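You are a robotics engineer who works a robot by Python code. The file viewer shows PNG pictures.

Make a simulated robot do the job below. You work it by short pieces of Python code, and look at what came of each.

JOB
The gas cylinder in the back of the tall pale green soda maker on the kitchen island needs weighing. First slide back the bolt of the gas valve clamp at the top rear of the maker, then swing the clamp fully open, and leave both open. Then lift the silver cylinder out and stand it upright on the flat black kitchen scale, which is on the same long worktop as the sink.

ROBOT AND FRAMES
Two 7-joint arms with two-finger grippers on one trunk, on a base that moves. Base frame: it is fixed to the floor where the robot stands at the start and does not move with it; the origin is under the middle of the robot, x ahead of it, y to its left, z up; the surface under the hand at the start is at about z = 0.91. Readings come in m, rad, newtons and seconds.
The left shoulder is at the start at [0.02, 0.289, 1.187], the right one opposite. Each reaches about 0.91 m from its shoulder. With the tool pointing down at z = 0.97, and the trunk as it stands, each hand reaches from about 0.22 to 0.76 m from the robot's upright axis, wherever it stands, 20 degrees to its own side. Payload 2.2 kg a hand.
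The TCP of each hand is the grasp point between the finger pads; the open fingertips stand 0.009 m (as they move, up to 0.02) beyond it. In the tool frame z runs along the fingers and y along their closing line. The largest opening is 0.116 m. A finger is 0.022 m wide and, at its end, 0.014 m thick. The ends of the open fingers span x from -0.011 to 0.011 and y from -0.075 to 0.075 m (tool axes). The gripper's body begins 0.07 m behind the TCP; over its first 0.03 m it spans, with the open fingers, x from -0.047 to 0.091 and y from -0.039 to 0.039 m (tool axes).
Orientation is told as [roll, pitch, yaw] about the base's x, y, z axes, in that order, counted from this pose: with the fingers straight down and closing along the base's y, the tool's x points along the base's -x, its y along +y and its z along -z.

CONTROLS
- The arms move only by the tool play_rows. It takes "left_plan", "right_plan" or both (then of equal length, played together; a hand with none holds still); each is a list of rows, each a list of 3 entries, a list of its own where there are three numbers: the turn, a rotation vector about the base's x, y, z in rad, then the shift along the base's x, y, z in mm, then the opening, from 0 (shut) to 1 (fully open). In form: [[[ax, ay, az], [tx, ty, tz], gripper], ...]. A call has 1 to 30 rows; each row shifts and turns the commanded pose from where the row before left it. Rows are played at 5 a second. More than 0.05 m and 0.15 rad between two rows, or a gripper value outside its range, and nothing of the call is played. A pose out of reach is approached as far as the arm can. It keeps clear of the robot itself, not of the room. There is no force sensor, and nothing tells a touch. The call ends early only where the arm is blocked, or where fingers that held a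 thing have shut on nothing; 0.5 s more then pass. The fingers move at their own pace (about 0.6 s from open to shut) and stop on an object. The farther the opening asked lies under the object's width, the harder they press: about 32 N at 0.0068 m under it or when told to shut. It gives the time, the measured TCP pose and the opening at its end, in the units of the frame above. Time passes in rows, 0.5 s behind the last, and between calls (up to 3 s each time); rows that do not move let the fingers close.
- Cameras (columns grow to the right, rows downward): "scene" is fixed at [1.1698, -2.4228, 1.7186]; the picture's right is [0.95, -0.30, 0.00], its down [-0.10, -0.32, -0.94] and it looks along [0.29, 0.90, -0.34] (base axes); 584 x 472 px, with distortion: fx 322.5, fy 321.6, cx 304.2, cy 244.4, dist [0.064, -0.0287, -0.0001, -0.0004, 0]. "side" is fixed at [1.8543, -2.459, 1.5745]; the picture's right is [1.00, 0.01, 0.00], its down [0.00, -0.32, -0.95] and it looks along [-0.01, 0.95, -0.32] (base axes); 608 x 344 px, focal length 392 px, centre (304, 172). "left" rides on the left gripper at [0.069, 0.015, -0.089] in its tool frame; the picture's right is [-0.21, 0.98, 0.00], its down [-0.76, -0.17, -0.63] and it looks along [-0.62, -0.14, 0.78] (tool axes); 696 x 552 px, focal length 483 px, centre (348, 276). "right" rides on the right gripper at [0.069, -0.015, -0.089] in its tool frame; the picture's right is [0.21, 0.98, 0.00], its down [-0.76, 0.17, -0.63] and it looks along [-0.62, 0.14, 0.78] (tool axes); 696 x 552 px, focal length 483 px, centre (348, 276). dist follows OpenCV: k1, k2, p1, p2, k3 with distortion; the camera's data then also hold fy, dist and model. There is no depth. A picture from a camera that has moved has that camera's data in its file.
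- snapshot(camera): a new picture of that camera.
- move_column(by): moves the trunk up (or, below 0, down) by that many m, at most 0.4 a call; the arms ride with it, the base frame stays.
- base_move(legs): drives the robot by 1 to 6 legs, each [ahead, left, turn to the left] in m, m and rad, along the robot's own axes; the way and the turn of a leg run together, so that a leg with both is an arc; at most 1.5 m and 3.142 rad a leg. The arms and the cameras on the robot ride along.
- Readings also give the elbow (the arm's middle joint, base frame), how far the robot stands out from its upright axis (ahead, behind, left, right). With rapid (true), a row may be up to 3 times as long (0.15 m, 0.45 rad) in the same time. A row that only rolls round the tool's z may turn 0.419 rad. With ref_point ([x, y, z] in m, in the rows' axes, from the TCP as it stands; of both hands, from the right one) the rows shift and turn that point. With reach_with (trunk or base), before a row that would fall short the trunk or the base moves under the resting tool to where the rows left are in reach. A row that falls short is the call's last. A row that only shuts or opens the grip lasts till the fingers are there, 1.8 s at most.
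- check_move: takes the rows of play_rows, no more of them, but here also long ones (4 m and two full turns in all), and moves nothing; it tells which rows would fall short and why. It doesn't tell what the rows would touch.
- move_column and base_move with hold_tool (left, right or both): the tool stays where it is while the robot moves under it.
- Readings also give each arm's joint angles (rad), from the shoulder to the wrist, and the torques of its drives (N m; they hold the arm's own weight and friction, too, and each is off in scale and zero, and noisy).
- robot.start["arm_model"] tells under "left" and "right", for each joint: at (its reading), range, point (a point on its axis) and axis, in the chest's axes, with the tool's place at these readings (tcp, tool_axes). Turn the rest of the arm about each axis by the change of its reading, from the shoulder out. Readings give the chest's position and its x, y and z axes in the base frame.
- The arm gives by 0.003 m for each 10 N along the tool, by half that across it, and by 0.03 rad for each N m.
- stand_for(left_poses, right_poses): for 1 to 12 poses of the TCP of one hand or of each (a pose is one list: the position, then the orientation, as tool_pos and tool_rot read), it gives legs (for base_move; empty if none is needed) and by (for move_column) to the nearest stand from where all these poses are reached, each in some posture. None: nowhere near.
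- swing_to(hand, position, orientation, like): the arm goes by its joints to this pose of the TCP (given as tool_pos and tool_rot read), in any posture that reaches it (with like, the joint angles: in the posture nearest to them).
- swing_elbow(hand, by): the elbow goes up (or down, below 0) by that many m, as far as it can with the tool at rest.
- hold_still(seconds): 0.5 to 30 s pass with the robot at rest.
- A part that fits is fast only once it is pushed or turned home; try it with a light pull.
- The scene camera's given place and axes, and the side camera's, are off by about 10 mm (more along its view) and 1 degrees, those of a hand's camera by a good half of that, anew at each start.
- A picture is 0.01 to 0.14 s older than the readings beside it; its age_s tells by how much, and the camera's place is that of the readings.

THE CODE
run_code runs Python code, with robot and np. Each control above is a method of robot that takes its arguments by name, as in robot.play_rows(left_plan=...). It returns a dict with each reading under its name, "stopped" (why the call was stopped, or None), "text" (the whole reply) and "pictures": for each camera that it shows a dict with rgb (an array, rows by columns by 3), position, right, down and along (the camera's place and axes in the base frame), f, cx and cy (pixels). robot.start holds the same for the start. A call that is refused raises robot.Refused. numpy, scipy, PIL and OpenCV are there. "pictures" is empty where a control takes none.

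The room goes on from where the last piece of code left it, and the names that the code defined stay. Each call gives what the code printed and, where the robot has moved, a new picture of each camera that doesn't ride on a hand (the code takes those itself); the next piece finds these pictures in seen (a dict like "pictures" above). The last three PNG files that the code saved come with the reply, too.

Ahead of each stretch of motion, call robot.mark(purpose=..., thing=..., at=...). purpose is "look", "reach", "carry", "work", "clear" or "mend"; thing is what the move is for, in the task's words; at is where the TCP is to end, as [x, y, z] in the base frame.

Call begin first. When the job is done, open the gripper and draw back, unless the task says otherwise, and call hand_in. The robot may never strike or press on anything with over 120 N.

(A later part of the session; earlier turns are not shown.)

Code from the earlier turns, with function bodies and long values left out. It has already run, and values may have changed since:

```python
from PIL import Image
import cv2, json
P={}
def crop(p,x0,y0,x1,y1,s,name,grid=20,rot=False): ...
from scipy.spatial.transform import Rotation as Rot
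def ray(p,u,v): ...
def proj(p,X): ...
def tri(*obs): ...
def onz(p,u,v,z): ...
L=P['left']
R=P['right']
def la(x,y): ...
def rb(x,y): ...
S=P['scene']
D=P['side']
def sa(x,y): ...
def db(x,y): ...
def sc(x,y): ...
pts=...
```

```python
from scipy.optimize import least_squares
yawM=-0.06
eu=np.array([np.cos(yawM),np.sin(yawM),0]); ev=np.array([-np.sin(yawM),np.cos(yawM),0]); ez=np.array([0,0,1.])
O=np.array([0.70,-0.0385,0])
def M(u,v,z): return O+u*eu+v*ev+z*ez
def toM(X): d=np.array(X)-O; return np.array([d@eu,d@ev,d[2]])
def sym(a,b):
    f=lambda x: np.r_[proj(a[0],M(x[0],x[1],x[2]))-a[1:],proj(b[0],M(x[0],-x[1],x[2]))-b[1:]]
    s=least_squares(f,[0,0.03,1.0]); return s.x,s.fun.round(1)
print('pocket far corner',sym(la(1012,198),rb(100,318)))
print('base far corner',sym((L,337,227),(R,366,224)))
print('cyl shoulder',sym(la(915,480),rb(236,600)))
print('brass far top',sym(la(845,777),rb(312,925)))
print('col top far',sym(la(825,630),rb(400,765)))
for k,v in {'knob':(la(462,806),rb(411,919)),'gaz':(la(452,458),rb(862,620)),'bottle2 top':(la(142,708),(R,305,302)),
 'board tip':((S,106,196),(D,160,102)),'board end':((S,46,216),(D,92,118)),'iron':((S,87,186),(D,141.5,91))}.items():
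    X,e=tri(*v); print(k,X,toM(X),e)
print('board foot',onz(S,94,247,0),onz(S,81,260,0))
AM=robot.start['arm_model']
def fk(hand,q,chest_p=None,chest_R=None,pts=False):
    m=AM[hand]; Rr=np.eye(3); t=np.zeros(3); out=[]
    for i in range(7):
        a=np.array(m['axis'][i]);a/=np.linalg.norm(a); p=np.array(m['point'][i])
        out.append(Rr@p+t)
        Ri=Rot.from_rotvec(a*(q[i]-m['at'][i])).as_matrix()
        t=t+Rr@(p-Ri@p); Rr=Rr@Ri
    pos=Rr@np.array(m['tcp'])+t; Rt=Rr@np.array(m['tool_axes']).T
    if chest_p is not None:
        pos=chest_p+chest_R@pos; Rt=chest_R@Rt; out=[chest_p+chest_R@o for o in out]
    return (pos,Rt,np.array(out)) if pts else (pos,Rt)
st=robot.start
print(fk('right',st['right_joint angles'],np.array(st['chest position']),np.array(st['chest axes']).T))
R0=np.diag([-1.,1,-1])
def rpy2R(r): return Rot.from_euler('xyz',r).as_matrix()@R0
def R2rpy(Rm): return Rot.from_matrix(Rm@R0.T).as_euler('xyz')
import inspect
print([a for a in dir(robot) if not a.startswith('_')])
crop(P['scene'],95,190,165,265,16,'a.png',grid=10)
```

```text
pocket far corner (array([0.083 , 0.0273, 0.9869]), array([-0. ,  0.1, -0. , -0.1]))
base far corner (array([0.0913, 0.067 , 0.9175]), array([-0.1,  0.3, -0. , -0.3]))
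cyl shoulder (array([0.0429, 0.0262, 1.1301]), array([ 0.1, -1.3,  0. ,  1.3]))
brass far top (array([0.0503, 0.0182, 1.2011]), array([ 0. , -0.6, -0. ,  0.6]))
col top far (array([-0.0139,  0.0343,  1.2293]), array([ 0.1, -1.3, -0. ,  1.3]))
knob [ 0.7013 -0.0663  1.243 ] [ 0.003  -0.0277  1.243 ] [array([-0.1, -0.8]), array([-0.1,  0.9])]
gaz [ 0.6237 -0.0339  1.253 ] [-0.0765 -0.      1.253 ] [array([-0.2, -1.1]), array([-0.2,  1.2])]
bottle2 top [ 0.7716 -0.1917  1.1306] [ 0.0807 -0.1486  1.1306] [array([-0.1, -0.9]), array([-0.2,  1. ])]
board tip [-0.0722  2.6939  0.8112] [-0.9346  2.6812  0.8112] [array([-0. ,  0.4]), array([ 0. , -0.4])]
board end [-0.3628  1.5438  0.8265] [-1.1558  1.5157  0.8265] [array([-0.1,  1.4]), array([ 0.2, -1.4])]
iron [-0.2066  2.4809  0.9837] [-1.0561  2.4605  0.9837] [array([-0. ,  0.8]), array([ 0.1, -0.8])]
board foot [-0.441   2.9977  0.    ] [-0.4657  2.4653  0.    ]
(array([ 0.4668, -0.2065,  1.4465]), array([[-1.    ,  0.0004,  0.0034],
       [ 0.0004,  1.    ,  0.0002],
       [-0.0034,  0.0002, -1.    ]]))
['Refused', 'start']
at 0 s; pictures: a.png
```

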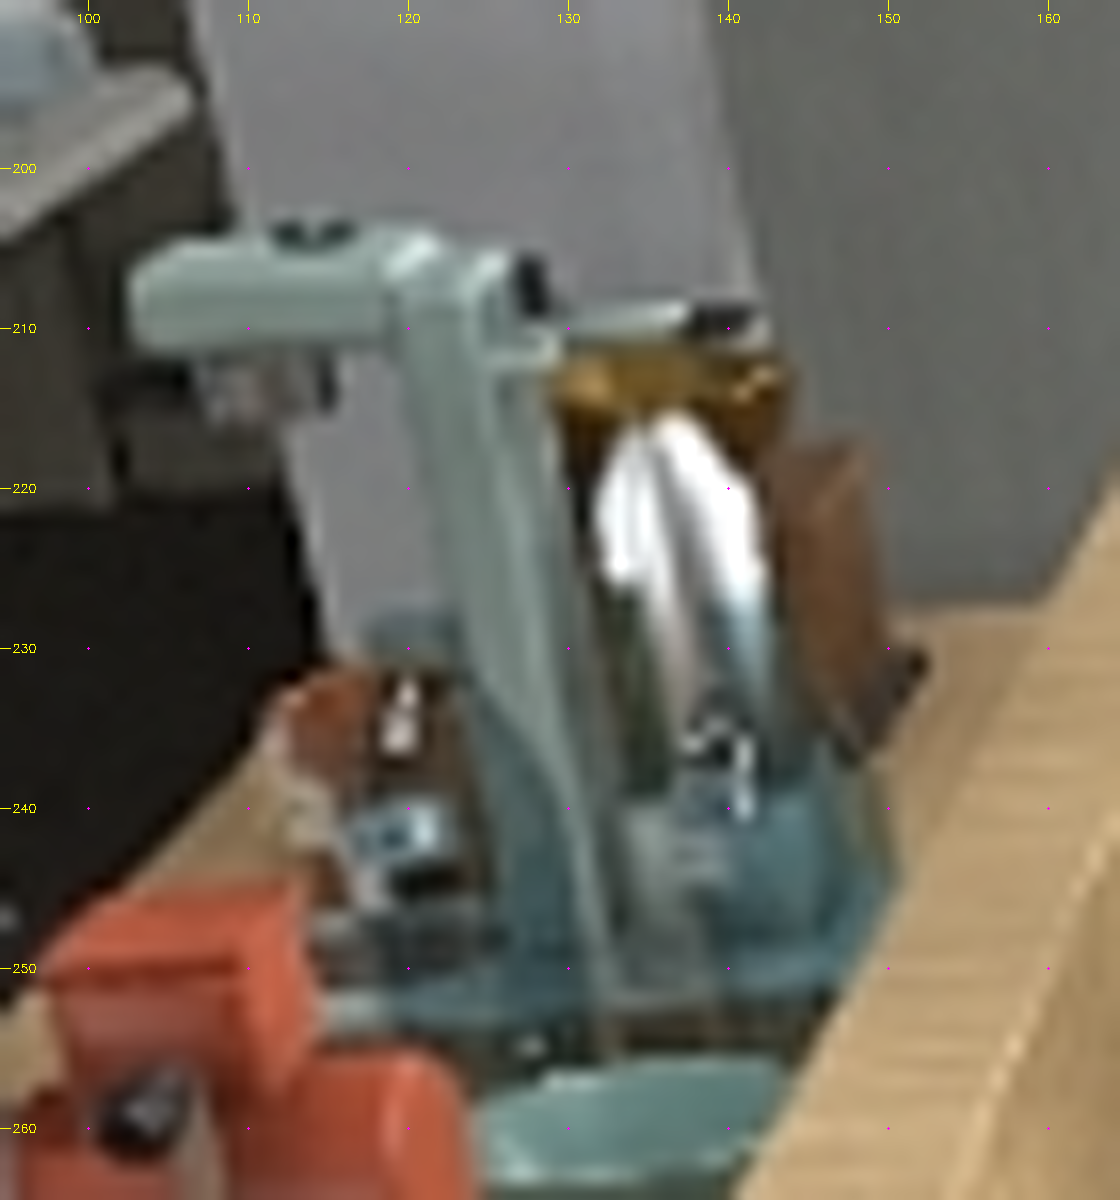

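```python
def toolR(zdir,xhint):
    z=np.array(zdir,float);z/=np.linalg.norm(z); x=np.array(xhint,float);x=x-z*(x@z);x/=np.linalg.norm(x); return np.c_[x,np.cross(z,x),z]
def pose(p,Rm): return [float(a) for a in np.r_[p,R2rpy(Rm)]]
Rb=toolR(-ez,eu)
def lean(az,t):
    h=np.cos(az)*eu+np.sin(az)*ev
    return toolR(-np.cos(t)*ez-np.sin(t)*h, np.cos(t)*h-np.sin(t)*ez)
ps=[pose(M(0.003,-0.028,1.32),Rb),pose(M(0.003,-0.028,1.246),Rb),pose(M(0.058,0,1.22),Rb),pose(M(0.043,0,1.12),lean(0,.4)),pose(M(0.07,0,1.22),lean(0,.4))]
for n in (3,5):
    for h in ('left','right'):
        try:
            r=robot.stand_for(**{h+'_poses':ps[:n]}); print(h,n,{k:v for k,v in r.items() if k in('legs','by','text')})
        except Exception as e: print(h,e)
for x in (0.8,0.9,1.0):
    r=robot.stand_for(left_poses=[[x,0.2,1.1,0,0,0]],right_poses=[[x,-0.2,1.1,0,0,0]]); print(x,r['text'])
for z in (.2,.25,.3,.35): print(z,onz(S,17,327,z),onz(S,5,335,z),onz(S,7,345,z))
crop(P['scene'],0,280,70,370,12,'a.png',grid=10)
```

```text
left 3 {'text': 'legs: [[0.075, -0.15, 0.0], [0.0, 0.0, -0.524]]\nby: 0.1', 'legs': [[0.075, -0.15, 0.0], [0.0, 0.0, -0.524]], 'by': 0.1}
right 3 {'text': 'legs: [[0.075, 0.075, 0.0], [0.0, 0.0, 0.524]]\nby: 0.1', 'legs': [[0.075, 0.075, 0.0], [0.0, 0.0, 0.524]], 'by': 0.1}
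left 5 {'text': 'legs: [[0.075, 0.0, 0.0], [0.0, 0.0, -1.047]]\nby: 0.1', 'legs': [[0.075, 0.0, 0.0], [0.0, 0.0, -1.047]], 'by': 0.1}
right 5 {'text': 'legs: [[0.075, 0.0, 0.0], [0.0, 0.0, 1.047]]\nby: 0.0', 'legs': [[0.075, 0.0, 0.0], [0.0, 0.0, 1.047]], 'by': 0.0}
0.8 legs: [[0.15, 0.0, 0.0]]
by: 0.1
0.9 legs: None
by: None
1.0 legs: None
by: None
0.2 [-0.321   0.4425  0.2   ] [-0.3562  0.3421  0.2   ] [-0.2803  0.1884  0.2   ]
0.25 [-0.2719  0.3482  0.25  ] [-0.306   0.2511  0.25  ] [-0.2325  0.1024  0.25  ]
0.3 [-0.2228  0.2539  0.3   ] [-0.2557  0.1601  0.3   ] [-0.1848  0.0165  0.3   ]
0.35 [-0.1737  0.1595  0.35  ] [-0.2055  0.069   0.35  ] [-0.137  -0.0695  0.35  ]
at 0 s; pictures: scene, side, a.png
```

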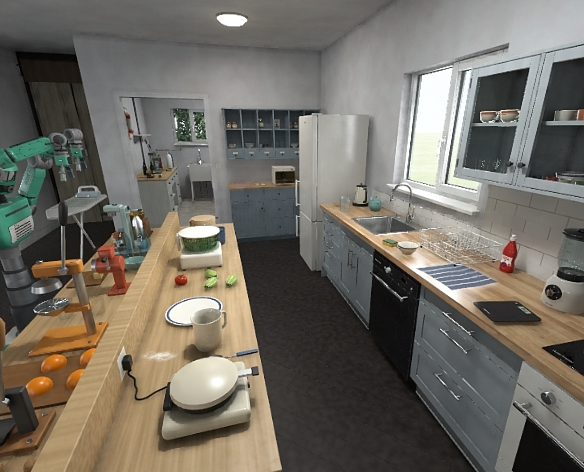

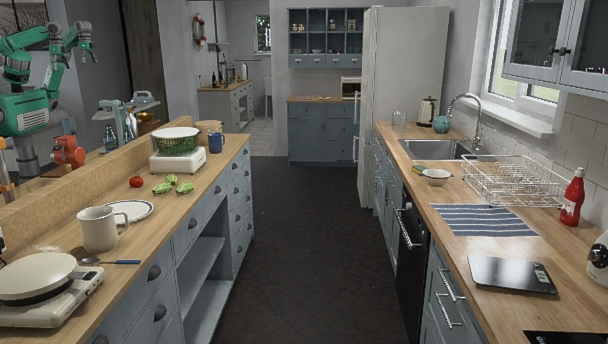

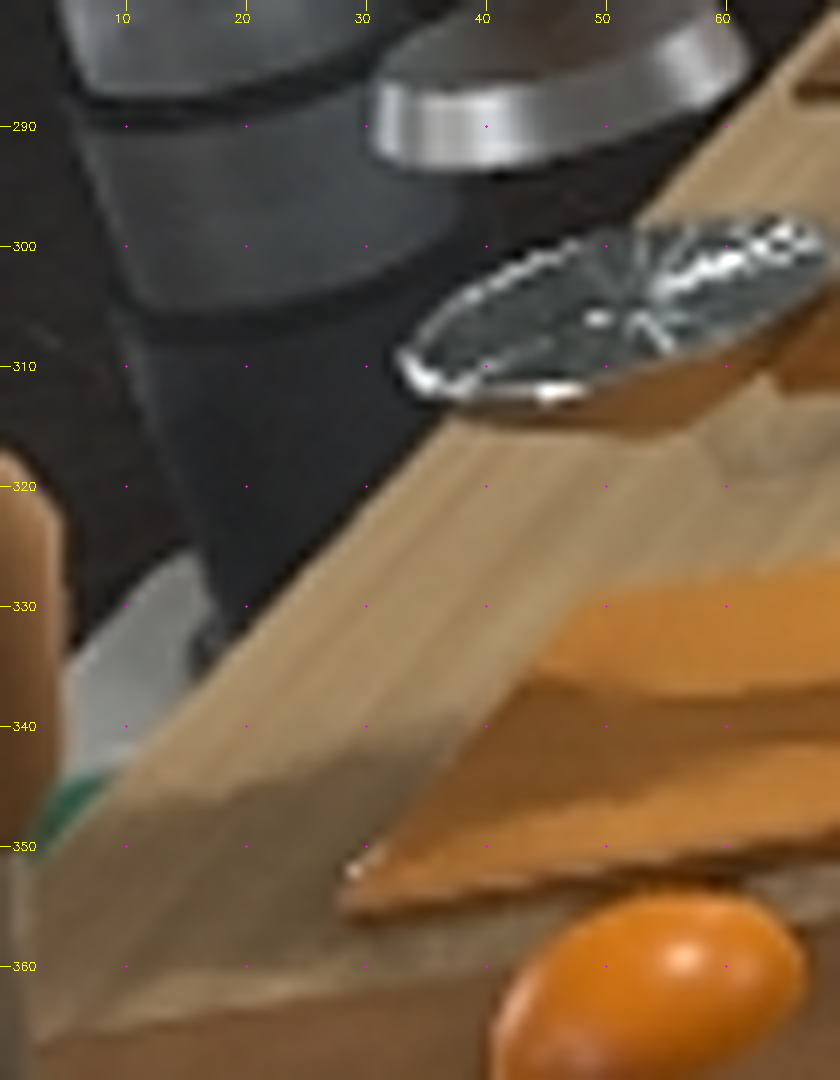

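```python
last=robot.start
def show(r,hand='left'):
    global last
    last=r
    print('t',r['time'],'stopped:',r['stopped'])
    for k in (hand+'_tool_pos',hand+'_tool_rot',hand+'_gripper_width',hand+'_joint angles',hand+'_joint torques',hand+'_elbow','robot x, y, heading','stands out','chest position'):
        print(' ',k,r.get(k))
    print('  M',toM(r[hand+'_tool_pos']))
def snap(c,name):
    global last
    r=robot.snapshot(camera=c); p=r['pictures'][c]; P[name]=p; Image.fromarray(p['rgb']).save(name+'.png'); return p
robot.mark(purpose='reach',thing='bolt of the gas valve clamp',at=[0.701,-0.066,1.246])
r=robot.base_move(legs=[[0.05,0.0,-1.0]]); show(r); print(r['text'])
p=snap('left','l1')
```

```text
t 3.1 stopped: None
  left_tool_pos [0.3884, -0.3471, 1.4632]
  left_tool_rot [0.0, 0.002, -1.003]
  left_gripper_width 0.1142
  left_joint angles [2.709, -0.045, 0.646, 0.75, -0.246, -2.0, 0.51]
  left_joint torques [17.12, 6.32, 3.22, -8.21, 0.07, -0.04, 0.03]
  left_elbow [0.3581, -0.0505, 1.5065]
  robot x, y, heading [0.037, -0.0215, -1.006]
  stands out [0.523, 0.303, 0.354, 0.4]
  chest position [0.0435, -0.0268, 1.1848]
  M [-0.2925 -0.3267  1.4632]
time: 3.1
left_tool_pos: [0.3884, -0.3471, 1.4632]
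left_tool_rot: [0.0, 0.002, -1.003]
left_gripper_width: 0.1142
left_joint angles: [2.709, -0.045, 0.646, 0.75, -0.246, -2.0, 0.51]
left_joint torques: [17.12, 6.32, 3.22, -8.21, 0.07, -0.04, 0.03]
left_elbow: [0.3581, -0.0505, 1.5065]
right_tool_pos: [0.1211, -0.5305, 1.4436]
right_tool_rot: [-0.002, 0.001, -1.004]
right_gripper_width: 0.1142
right_joint angles: [2.749, 0.136, 0.611, 0.944, -0.349, -1.918, 0.417]
right_joint torques: [16.22, 2.02, 2.89, -6.74, 0.04, 0.14, 0.06]
right_elbow: [-0.1287, -0.3482, 1.5107]
trunk travel left (down, up): [-0.33, 0.16]
robot x, y, heading: [0.037, -0.0215, -1.006]
stands out: [0.523, 0.303, 0.354, 0.4]
chest position: [0.0435, -0.0268, 1.1848]
chest axes: [[0.5379, -0.843, -0.0036], [0.843, 0.5379, 0.0006], [0.0015, -0.0033, 1.0]]
at 3 s; pictures: scene, side, l1.png
```

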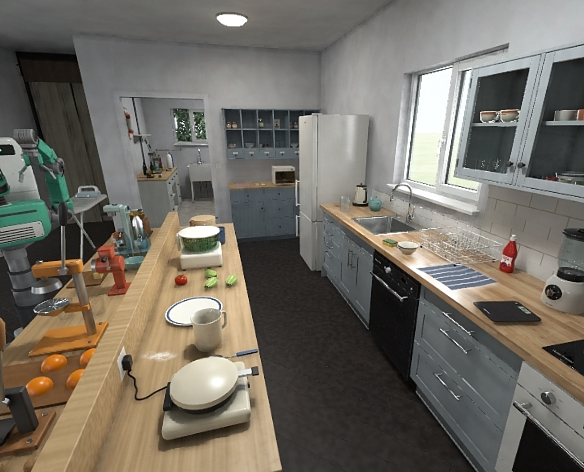

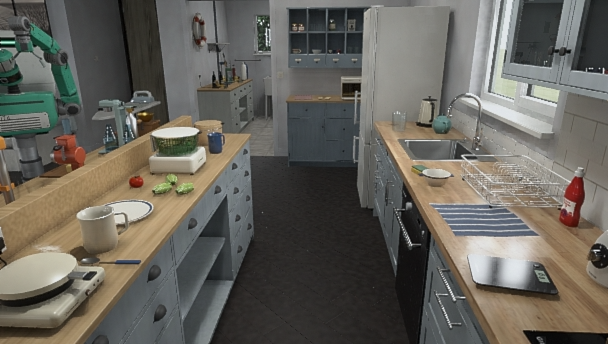

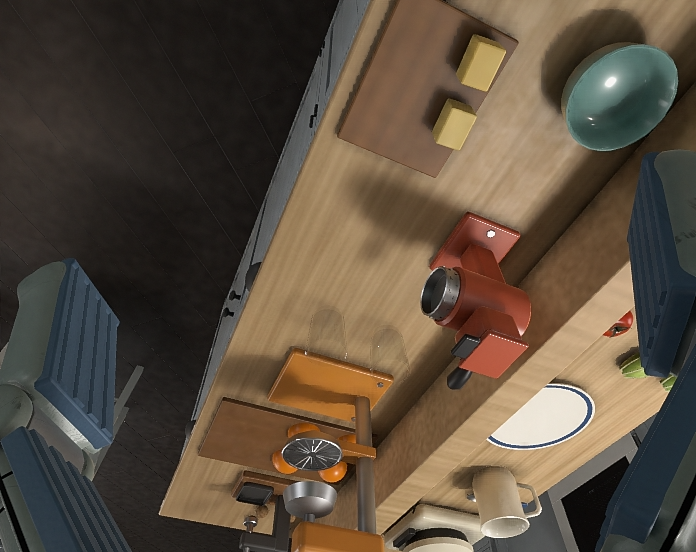

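```python
cmd={'p':np.array(last['left_tool_pos']),'R':rpy2R(last['left_tool_rot']),'g':1.0}
def rows_from(poses,c=None):
    c=c or cmd; p=c['p'];Rm=c['R'];rows=[]
    for (p2,R2,g) in poses:
        rv=Rot.from_matrix(R2@Rm.T).as_rotvec()
        rows.append([[float(a) for a in rv],[float(a) for a in (p2-p)*1000],float(g)]); p,Rm=p2,R2
    return rows
def prof(n,ramp=3):
    w=np.array([min(1,(i+1)/(ramp+.5),(n-i)/(ramp+.5)) for i in range(n)]); return np.cumsum(w)/w.sum()
def seg(p1,R1,g1,c=None,vmax=0.04,wmax=0.135,ctrl=(),n=None,ramp=2):
    c=c or cmd; p0=c['p'];R_0=c['R'];g0=c['g']
    rv=Rot.from_matrix(R1@R_0.T).as_rotvec()
    C=np.array([p0,*ctrl,p1],float)
    from math import comb
    k=len(C)-1; ts=np.linspace(0,1,400)
    B=sum(comb(k,i)*np.outer(ts**i*(1-ts)**(k-i),C[i]) for i in range(k+1))
    sl=np.r_[0,np.cumsum(np.linalg.norm(np.diff(B,axis=0),axis=1))]; Ln=sl[-1]
    if n is None:
        n=1
        while True:
            m=np.diff(np.r_[0,prof(n,ramp)]).max()
            if m*Ln<=vmax and m*np.linalg.norm(rv)<=wmax: break
            n+=1
    out=[]
    for s in prof(n,ramp):
        p=np.array([np.interp(s*Ln,sl,B[:,j]) for j in range(3)]) if Ln>1e-9 else p0.copy()
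        out.append((p,Rot.from_rotvec(rv*s).as_matrix()@R_0,g0+(g1-g0)*s))
    return out
def endc(ps): return {'p':ps[-1][0],'R':ps[-1][1],'g':ps[-1][2]}
def check(ps):
    r=robot.check_move(left_plan=rows_from(ps)); print(len(ps),'rows:',r['text']); return r
def play(ps):
    r=robot.play_rows(left_plan=rows_from(ps)); show(r)
    cmd.update(endc(ps))
    print('  err mm',(np.array(r['left_tool_pos'])-cmd['p'])*1000,'rot',Rot.from_matrix(rpy2R(r['left_tool_rot'])@cmd['R'].T).as_rotvec())
    if r['stopped']: print(r['text'])
    return r
ps=seg(M(0.045,-0.028,1.32),Rb,0.36,ctrl=[np.array([0.66,-0.26,1.42])])
r=check(ps); print(r.keys())
```

```text
18 rows: every row is in reach
dict_keys(['stopped', 'text', 'every row is in reach', 'pictures'])
at 3 s; pictures: scene, side
```

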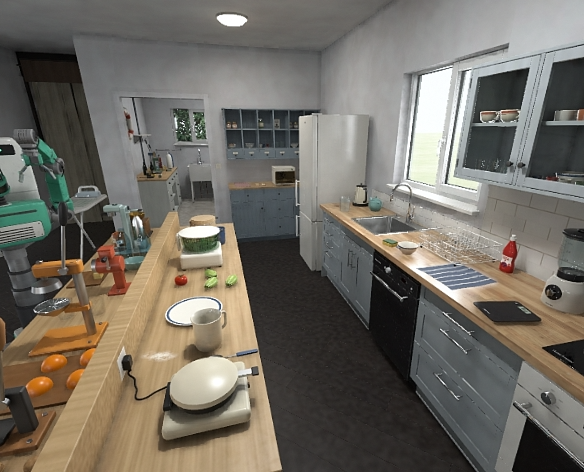

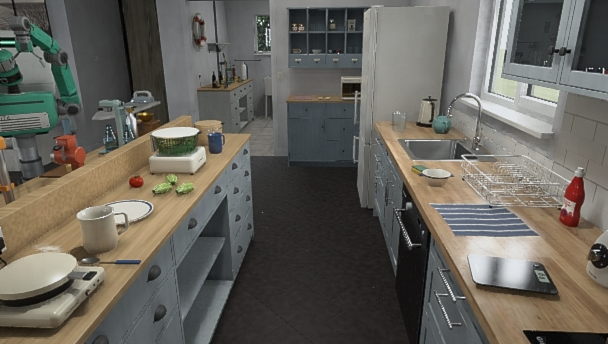

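```python
robot.mark(purpose='reach',thing='bolt of the gas valve clamp',at=[0.701,-0.066,1.246])
r=play(ps)
p=snap('left','l2')
```

```text
t 7.8 stopped: None
  left_tool_pos [0.7402, -0.0674, 1.3211]
  left_tool_rot [0.004, -0.008, 3.079]
  left_gripper_width 0.0418
  left_joint angles [2.819, 1.009, 0.738, 1.335, -1.086, -1.995, -2.032]
  left_joint torques [13.57, -22.32, 11.54, -3.87, 0.01, 0.04, -0.05]
  left_elbow [0.5955, 0.2004, 1.3823]
  robot x, y, heading [0.037, -0.0216, -1.004]
  stands out [0.523, 0.302, 0.666, 0.398]
  chest position [0.0468, -0.0239, 1.186]
  M [ 0.0419 -0.0264  1.3211]
  err mm [-3.04   1.748  1.1  ] rot [-0.0035  0.0082 -0.0026]
at 8 s; pictures: scene, side, l2.png
```

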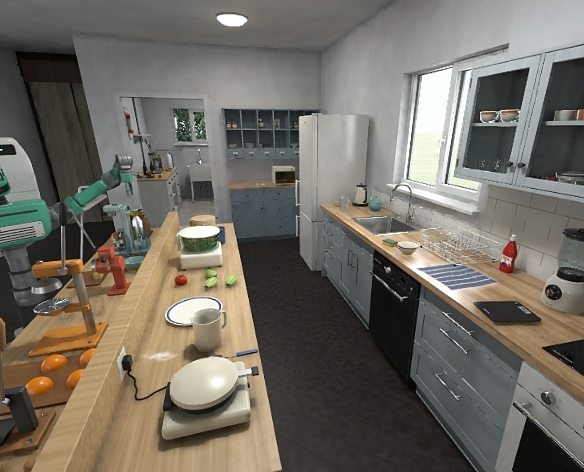

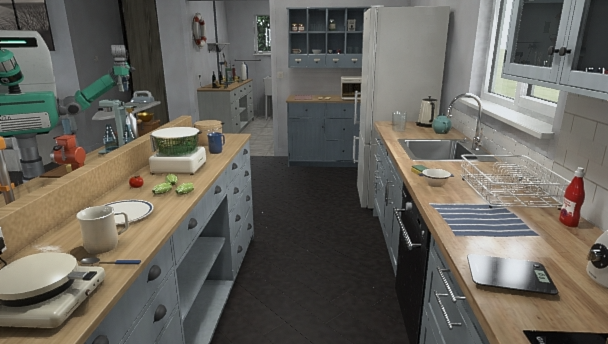

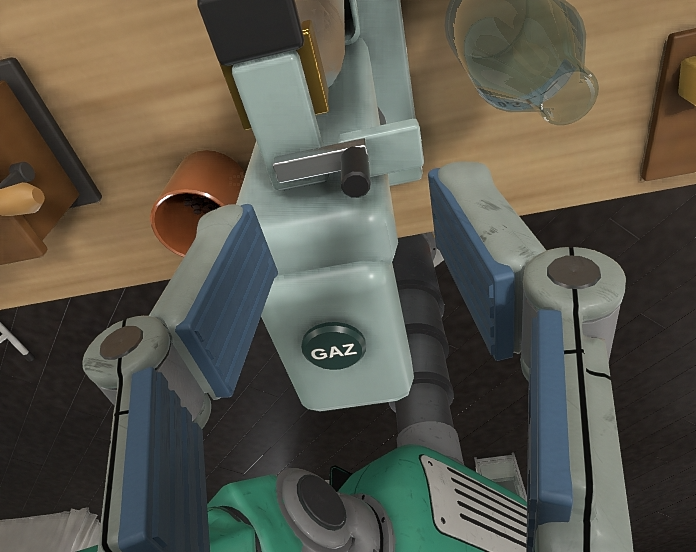

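```python
crop(P['l2'],180,0,440,240,5,'a.png')
crop(P['side'],70,40,170,150,10,'b.png',grid=10)
```

```text
at 8 s; pictures: a.png, b.png
```

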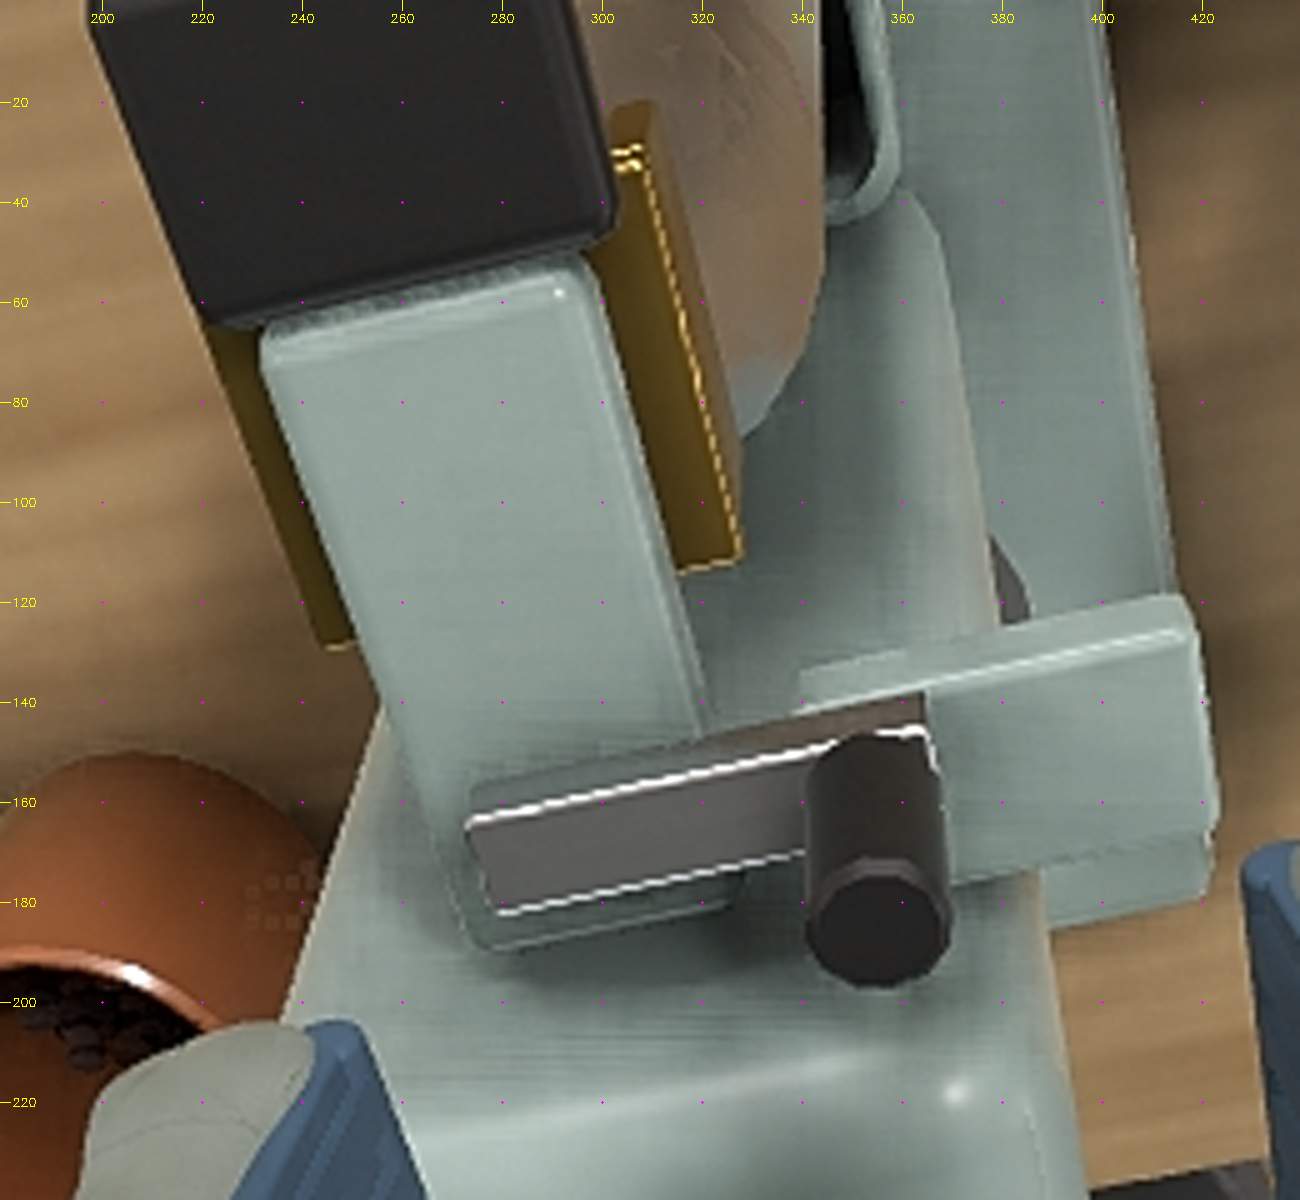

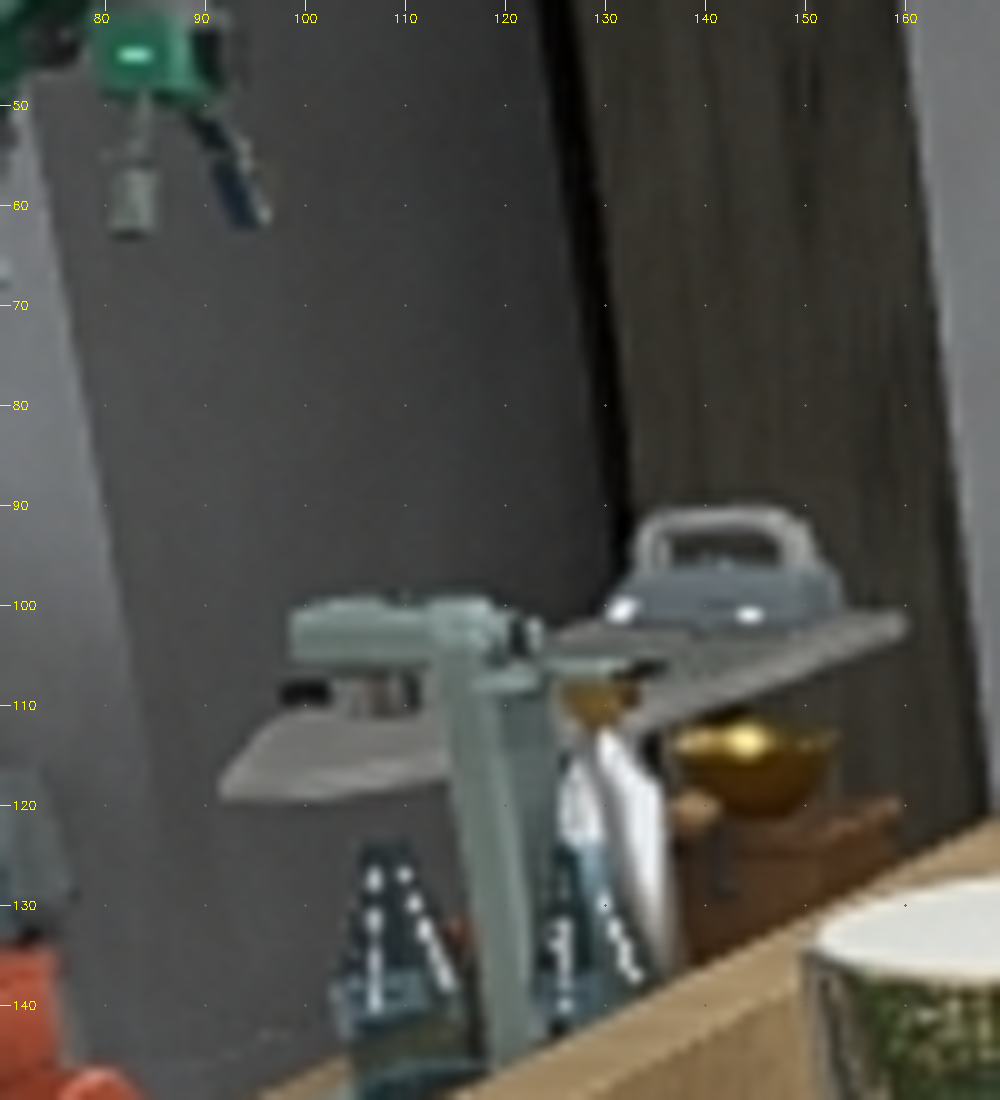

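```python
L2=P['l2']
def l2(x,y): return (L2,180+x/5-.5,y/5-.5)
obs={'knob top':(la(462,806),rb(411,919),l2(878,930)),
'lever end -y':(la(660,817),rb(368,955),l2(590,275)),
'lever end +y':(la(800,801),rb(503,978),l2(265,345)),
'gaz':(la(452,458),rb(862,620),(L2,334,350.5)),
'bracket far -y':(la(340,690),rb(205,742),l2(1190,628)),
'bracket near -y':(la(309,618),rb(243,662),l2(1217,828)),
'bolt end far':(la(703,692),rb(581,857),l2(467,822)),
'bottle2 top':(la(142,708),(R,305,302),(L2,569,97)),
}
for k,v in obs.items():
    X,e=tri(*v); X2,e2=tri(v[0],v[2]); print(k,toM(X),e,toM(X2),e2)
for n,q,z in [('hinge end +v',l2(478,952),1.21),('hinge end -v',l2(735,903),1.21),('brass near -v',l2(740,558),1.2),('brass near +v',l2(325,650),1.2),('brass far -v',l2(642,150),1.2),
  ('tip near -v',l2(617,235),1.21),('tip near +v',l2(210,330),1.21),('bolt -v end',l2(922,730),1.219),('bolt +v far',l2(467,822),1.219),('bolt +v near',l2(495,914),1.219),('knobL',l2(805,930),1.243),('knobR',l2(952,930),1.243),('pocket near',l2(880,205),.987)]:
    print(n,toM(onz(*q,z)))
Rt=rpy2R(last['left_tool_rot']);pt=np.array(last['left_tool_pos'])
def ontoolplane(p,u,v,y,Rt,pt):
    o,d=ray(p,u,v); o=Rt.T@(o-pt); d=Rt.T@d; return o+d*(y-o[1])/d[1]
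w=0.0418/2
for (u,v,y) in [(429,171,w),(432,237,w),(497,359,w),(492,277,w),(252,206,-w),(277,272,-w),(231,396,-w),(190,335,-w)]:
    print(u,v,ontoolplane(L2,u,v,y,Rt,pt))
crop(seen['side'],70,40,170,150,10,'b.png',grid=10)
```

```text
knob top [ 0.0116 -0.0259  1.2353] [array([ 6.2, -1. ]), array([-3.4,  1.1]), array([8.6, 7.1])] [ 0.0134 -0.0275  1.2353] [array([5.2, 0.4]), array([11.7,  2.6])]
lever end -y [ 0.0562 -0.0109  1.2018] [array([ 6. , -0.2]), array([-4.8,  1.1]), array([ 6.9, 10.7])] [ 0.0586 -0.0135  1.2011] [array([4.3, 1. ]), array([11.6,  2.7])]
lever end +y [0.0566 0.0154 1.2013] [array([ 6.4, -0.2]), array([-4. ,  1.8]), array([11.2,  9.5])] [0.0589 0.0133 1.2017] [array([5. , 1.7]), array([14. ,  3.1])]
gaz [-0.0712  0.0024  1.2469] [array([ 6.2, -1.6]), array([-2.8,  1.4]), array([7.3, 4.7])] [-0.0692  0.0012  1.2471] [array([5.5, 0.4]), array([8.7, 2. ])]
bracket far -y [ 0.0157 -0.0555  1.2013] [array([ 7. , -0.8]), array([-4.8,  0.9]), array([6.7, 9.2])] [ 0.0177 -0.0582  1.2002] [array([5.4, 0. ]), array([11.8,  2.8])]
bracket near -y [-0.0031 -0.0554  1.202 ] [array([ 5.8, -1.2]), array([-3.8,  1.1]), array([5.6, 6.8])] [-0.0013 -0.0574  1.2015] [array([ 4.7, -0.1]), array([9.3, 2.2])]
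bolt end far [0.0165 0.0098 1.2105] [array([ 6.5, -1. ]), array([-3.6,  2. ]), array([10. ,  6.9])] [0.0188 0.008  1.2113] [array([5.3, 1.3]), array([12.1,  2.3])]
bottle2 top [ 0.0259 -0.1312  1.1839] [array([-19.2,  -1.4]), array([25.7,  1.6]), array([ 17. , -35.4])] [ 0.0204 -0.1115  1.1971] [array([-8.,  2.]), array([-19.5,  -3.1])]
hinge end +v [0.0076 0.0164 1.21  ]
hinge end -v [ 0.0074 -0.0083  1.21  ]
brass near -v [ 0.035  -0.0153  1.2   ]
brass near +v [0.0349 0.0232 1.2   ]
brass far -v [ 0.0684 -0.0156  1.2   ]
tip near -v [ 0.0651 -0.0133  1.21  ]
tip near +v [0.0653 0.0199 1.21  ]
bolt -v end [ 0.0243 -0.029   1.219 ]
bolt +v far [0.0246 0.0109 1.219 ]
bolt +v near [0.0156 0.0112 1.219 ]
knobL [ 0.021  -0.0183  1.243 ]
knobR [ 0.0185 -0.0295  1.243 ]
pocket near [ 0.0093 -0.0261  0.987 ]
429 171 [0.0166 0.0209 0.0073]
432 237 [-0.0156  0.0209  0.0275]
497 359 [ 0.0282  0.0209 -0.0565]
492 277 [ 0.0385  0.0209 -0.0555]
252 206 [ 0.015  -0.0209  0.0098]
277 272 [-0.0048 -0.0209  0.009 ]
231 396 [ 0.0043 -0.0209 -0.0369]
190 335 [ 0.0211 -0.0209 -0.038 ]
at 8 s; pictures: b.png
```

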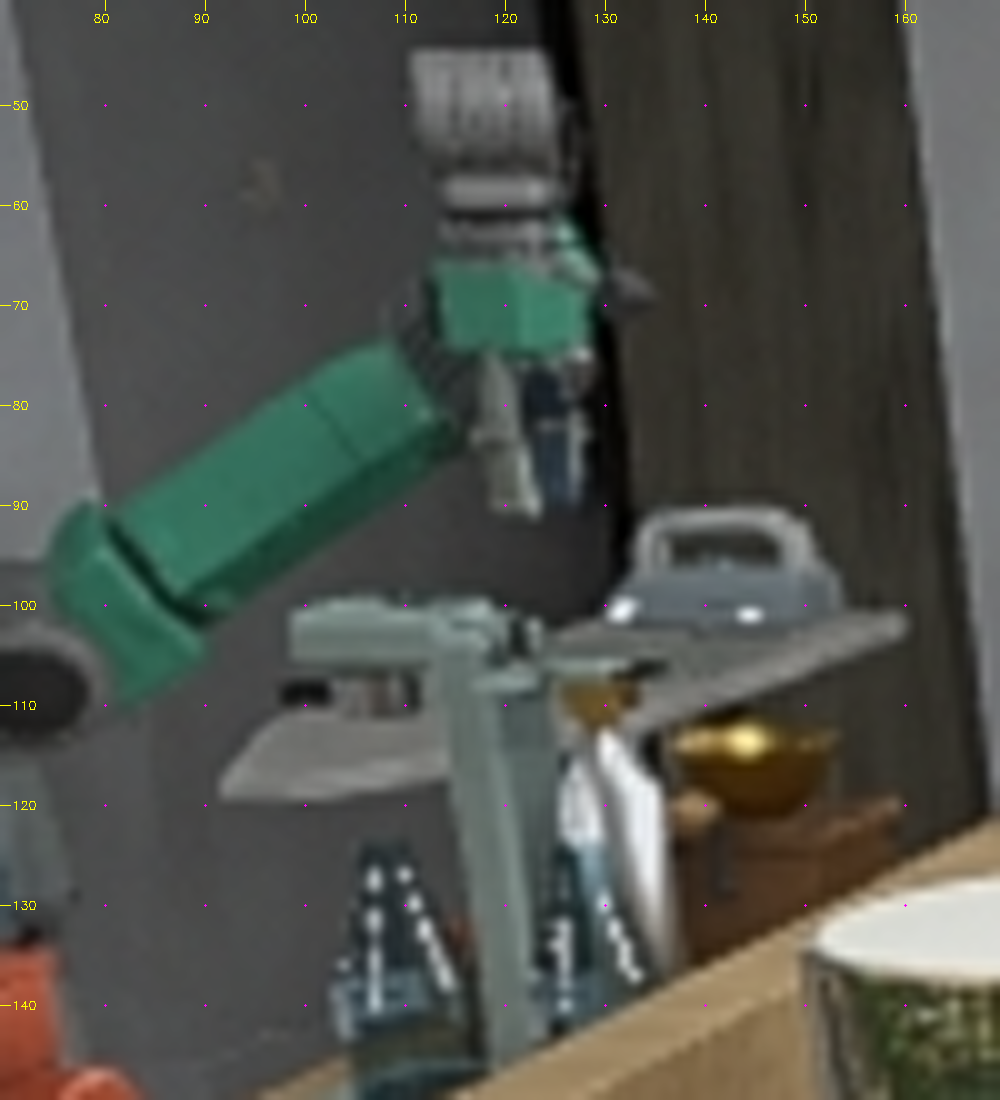

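```python
def gam(p,g=0.65):
    q=dict(p); q['rgb']=(255*(p['rgb']/255.)**g).astype(np.uint8); return q
a=crop(gam(P['l2']),150,190,300,410,5,'t.png'); b=crop(gam(P['l2']),410,150,540,370,5,'t.png')
a2=crop(gam(P['left']),10,240,140,470,5,'t.png'); b2=crop(gam(P['left']),600,145,696,385,5,'t.png')
a3=crop(gam(P['right']),0,105,100,355,5,'t.png'); b3=crop(gam(P['right']),580,210,696,460,5,'t.png')
Image.fromarray(np.hstack([a,b])).save('a.png')
Image.fromarray(np.hstack([np.vstack([a2,np.zeros((50,a2.shape[1],3),np.uint8)]),b2])).save('b.png')
Image.fromarray(np.hstack([a3,b3])).save('c.png')
```

```text
at 8 s; pictures: a.png, b.png, c.png
```

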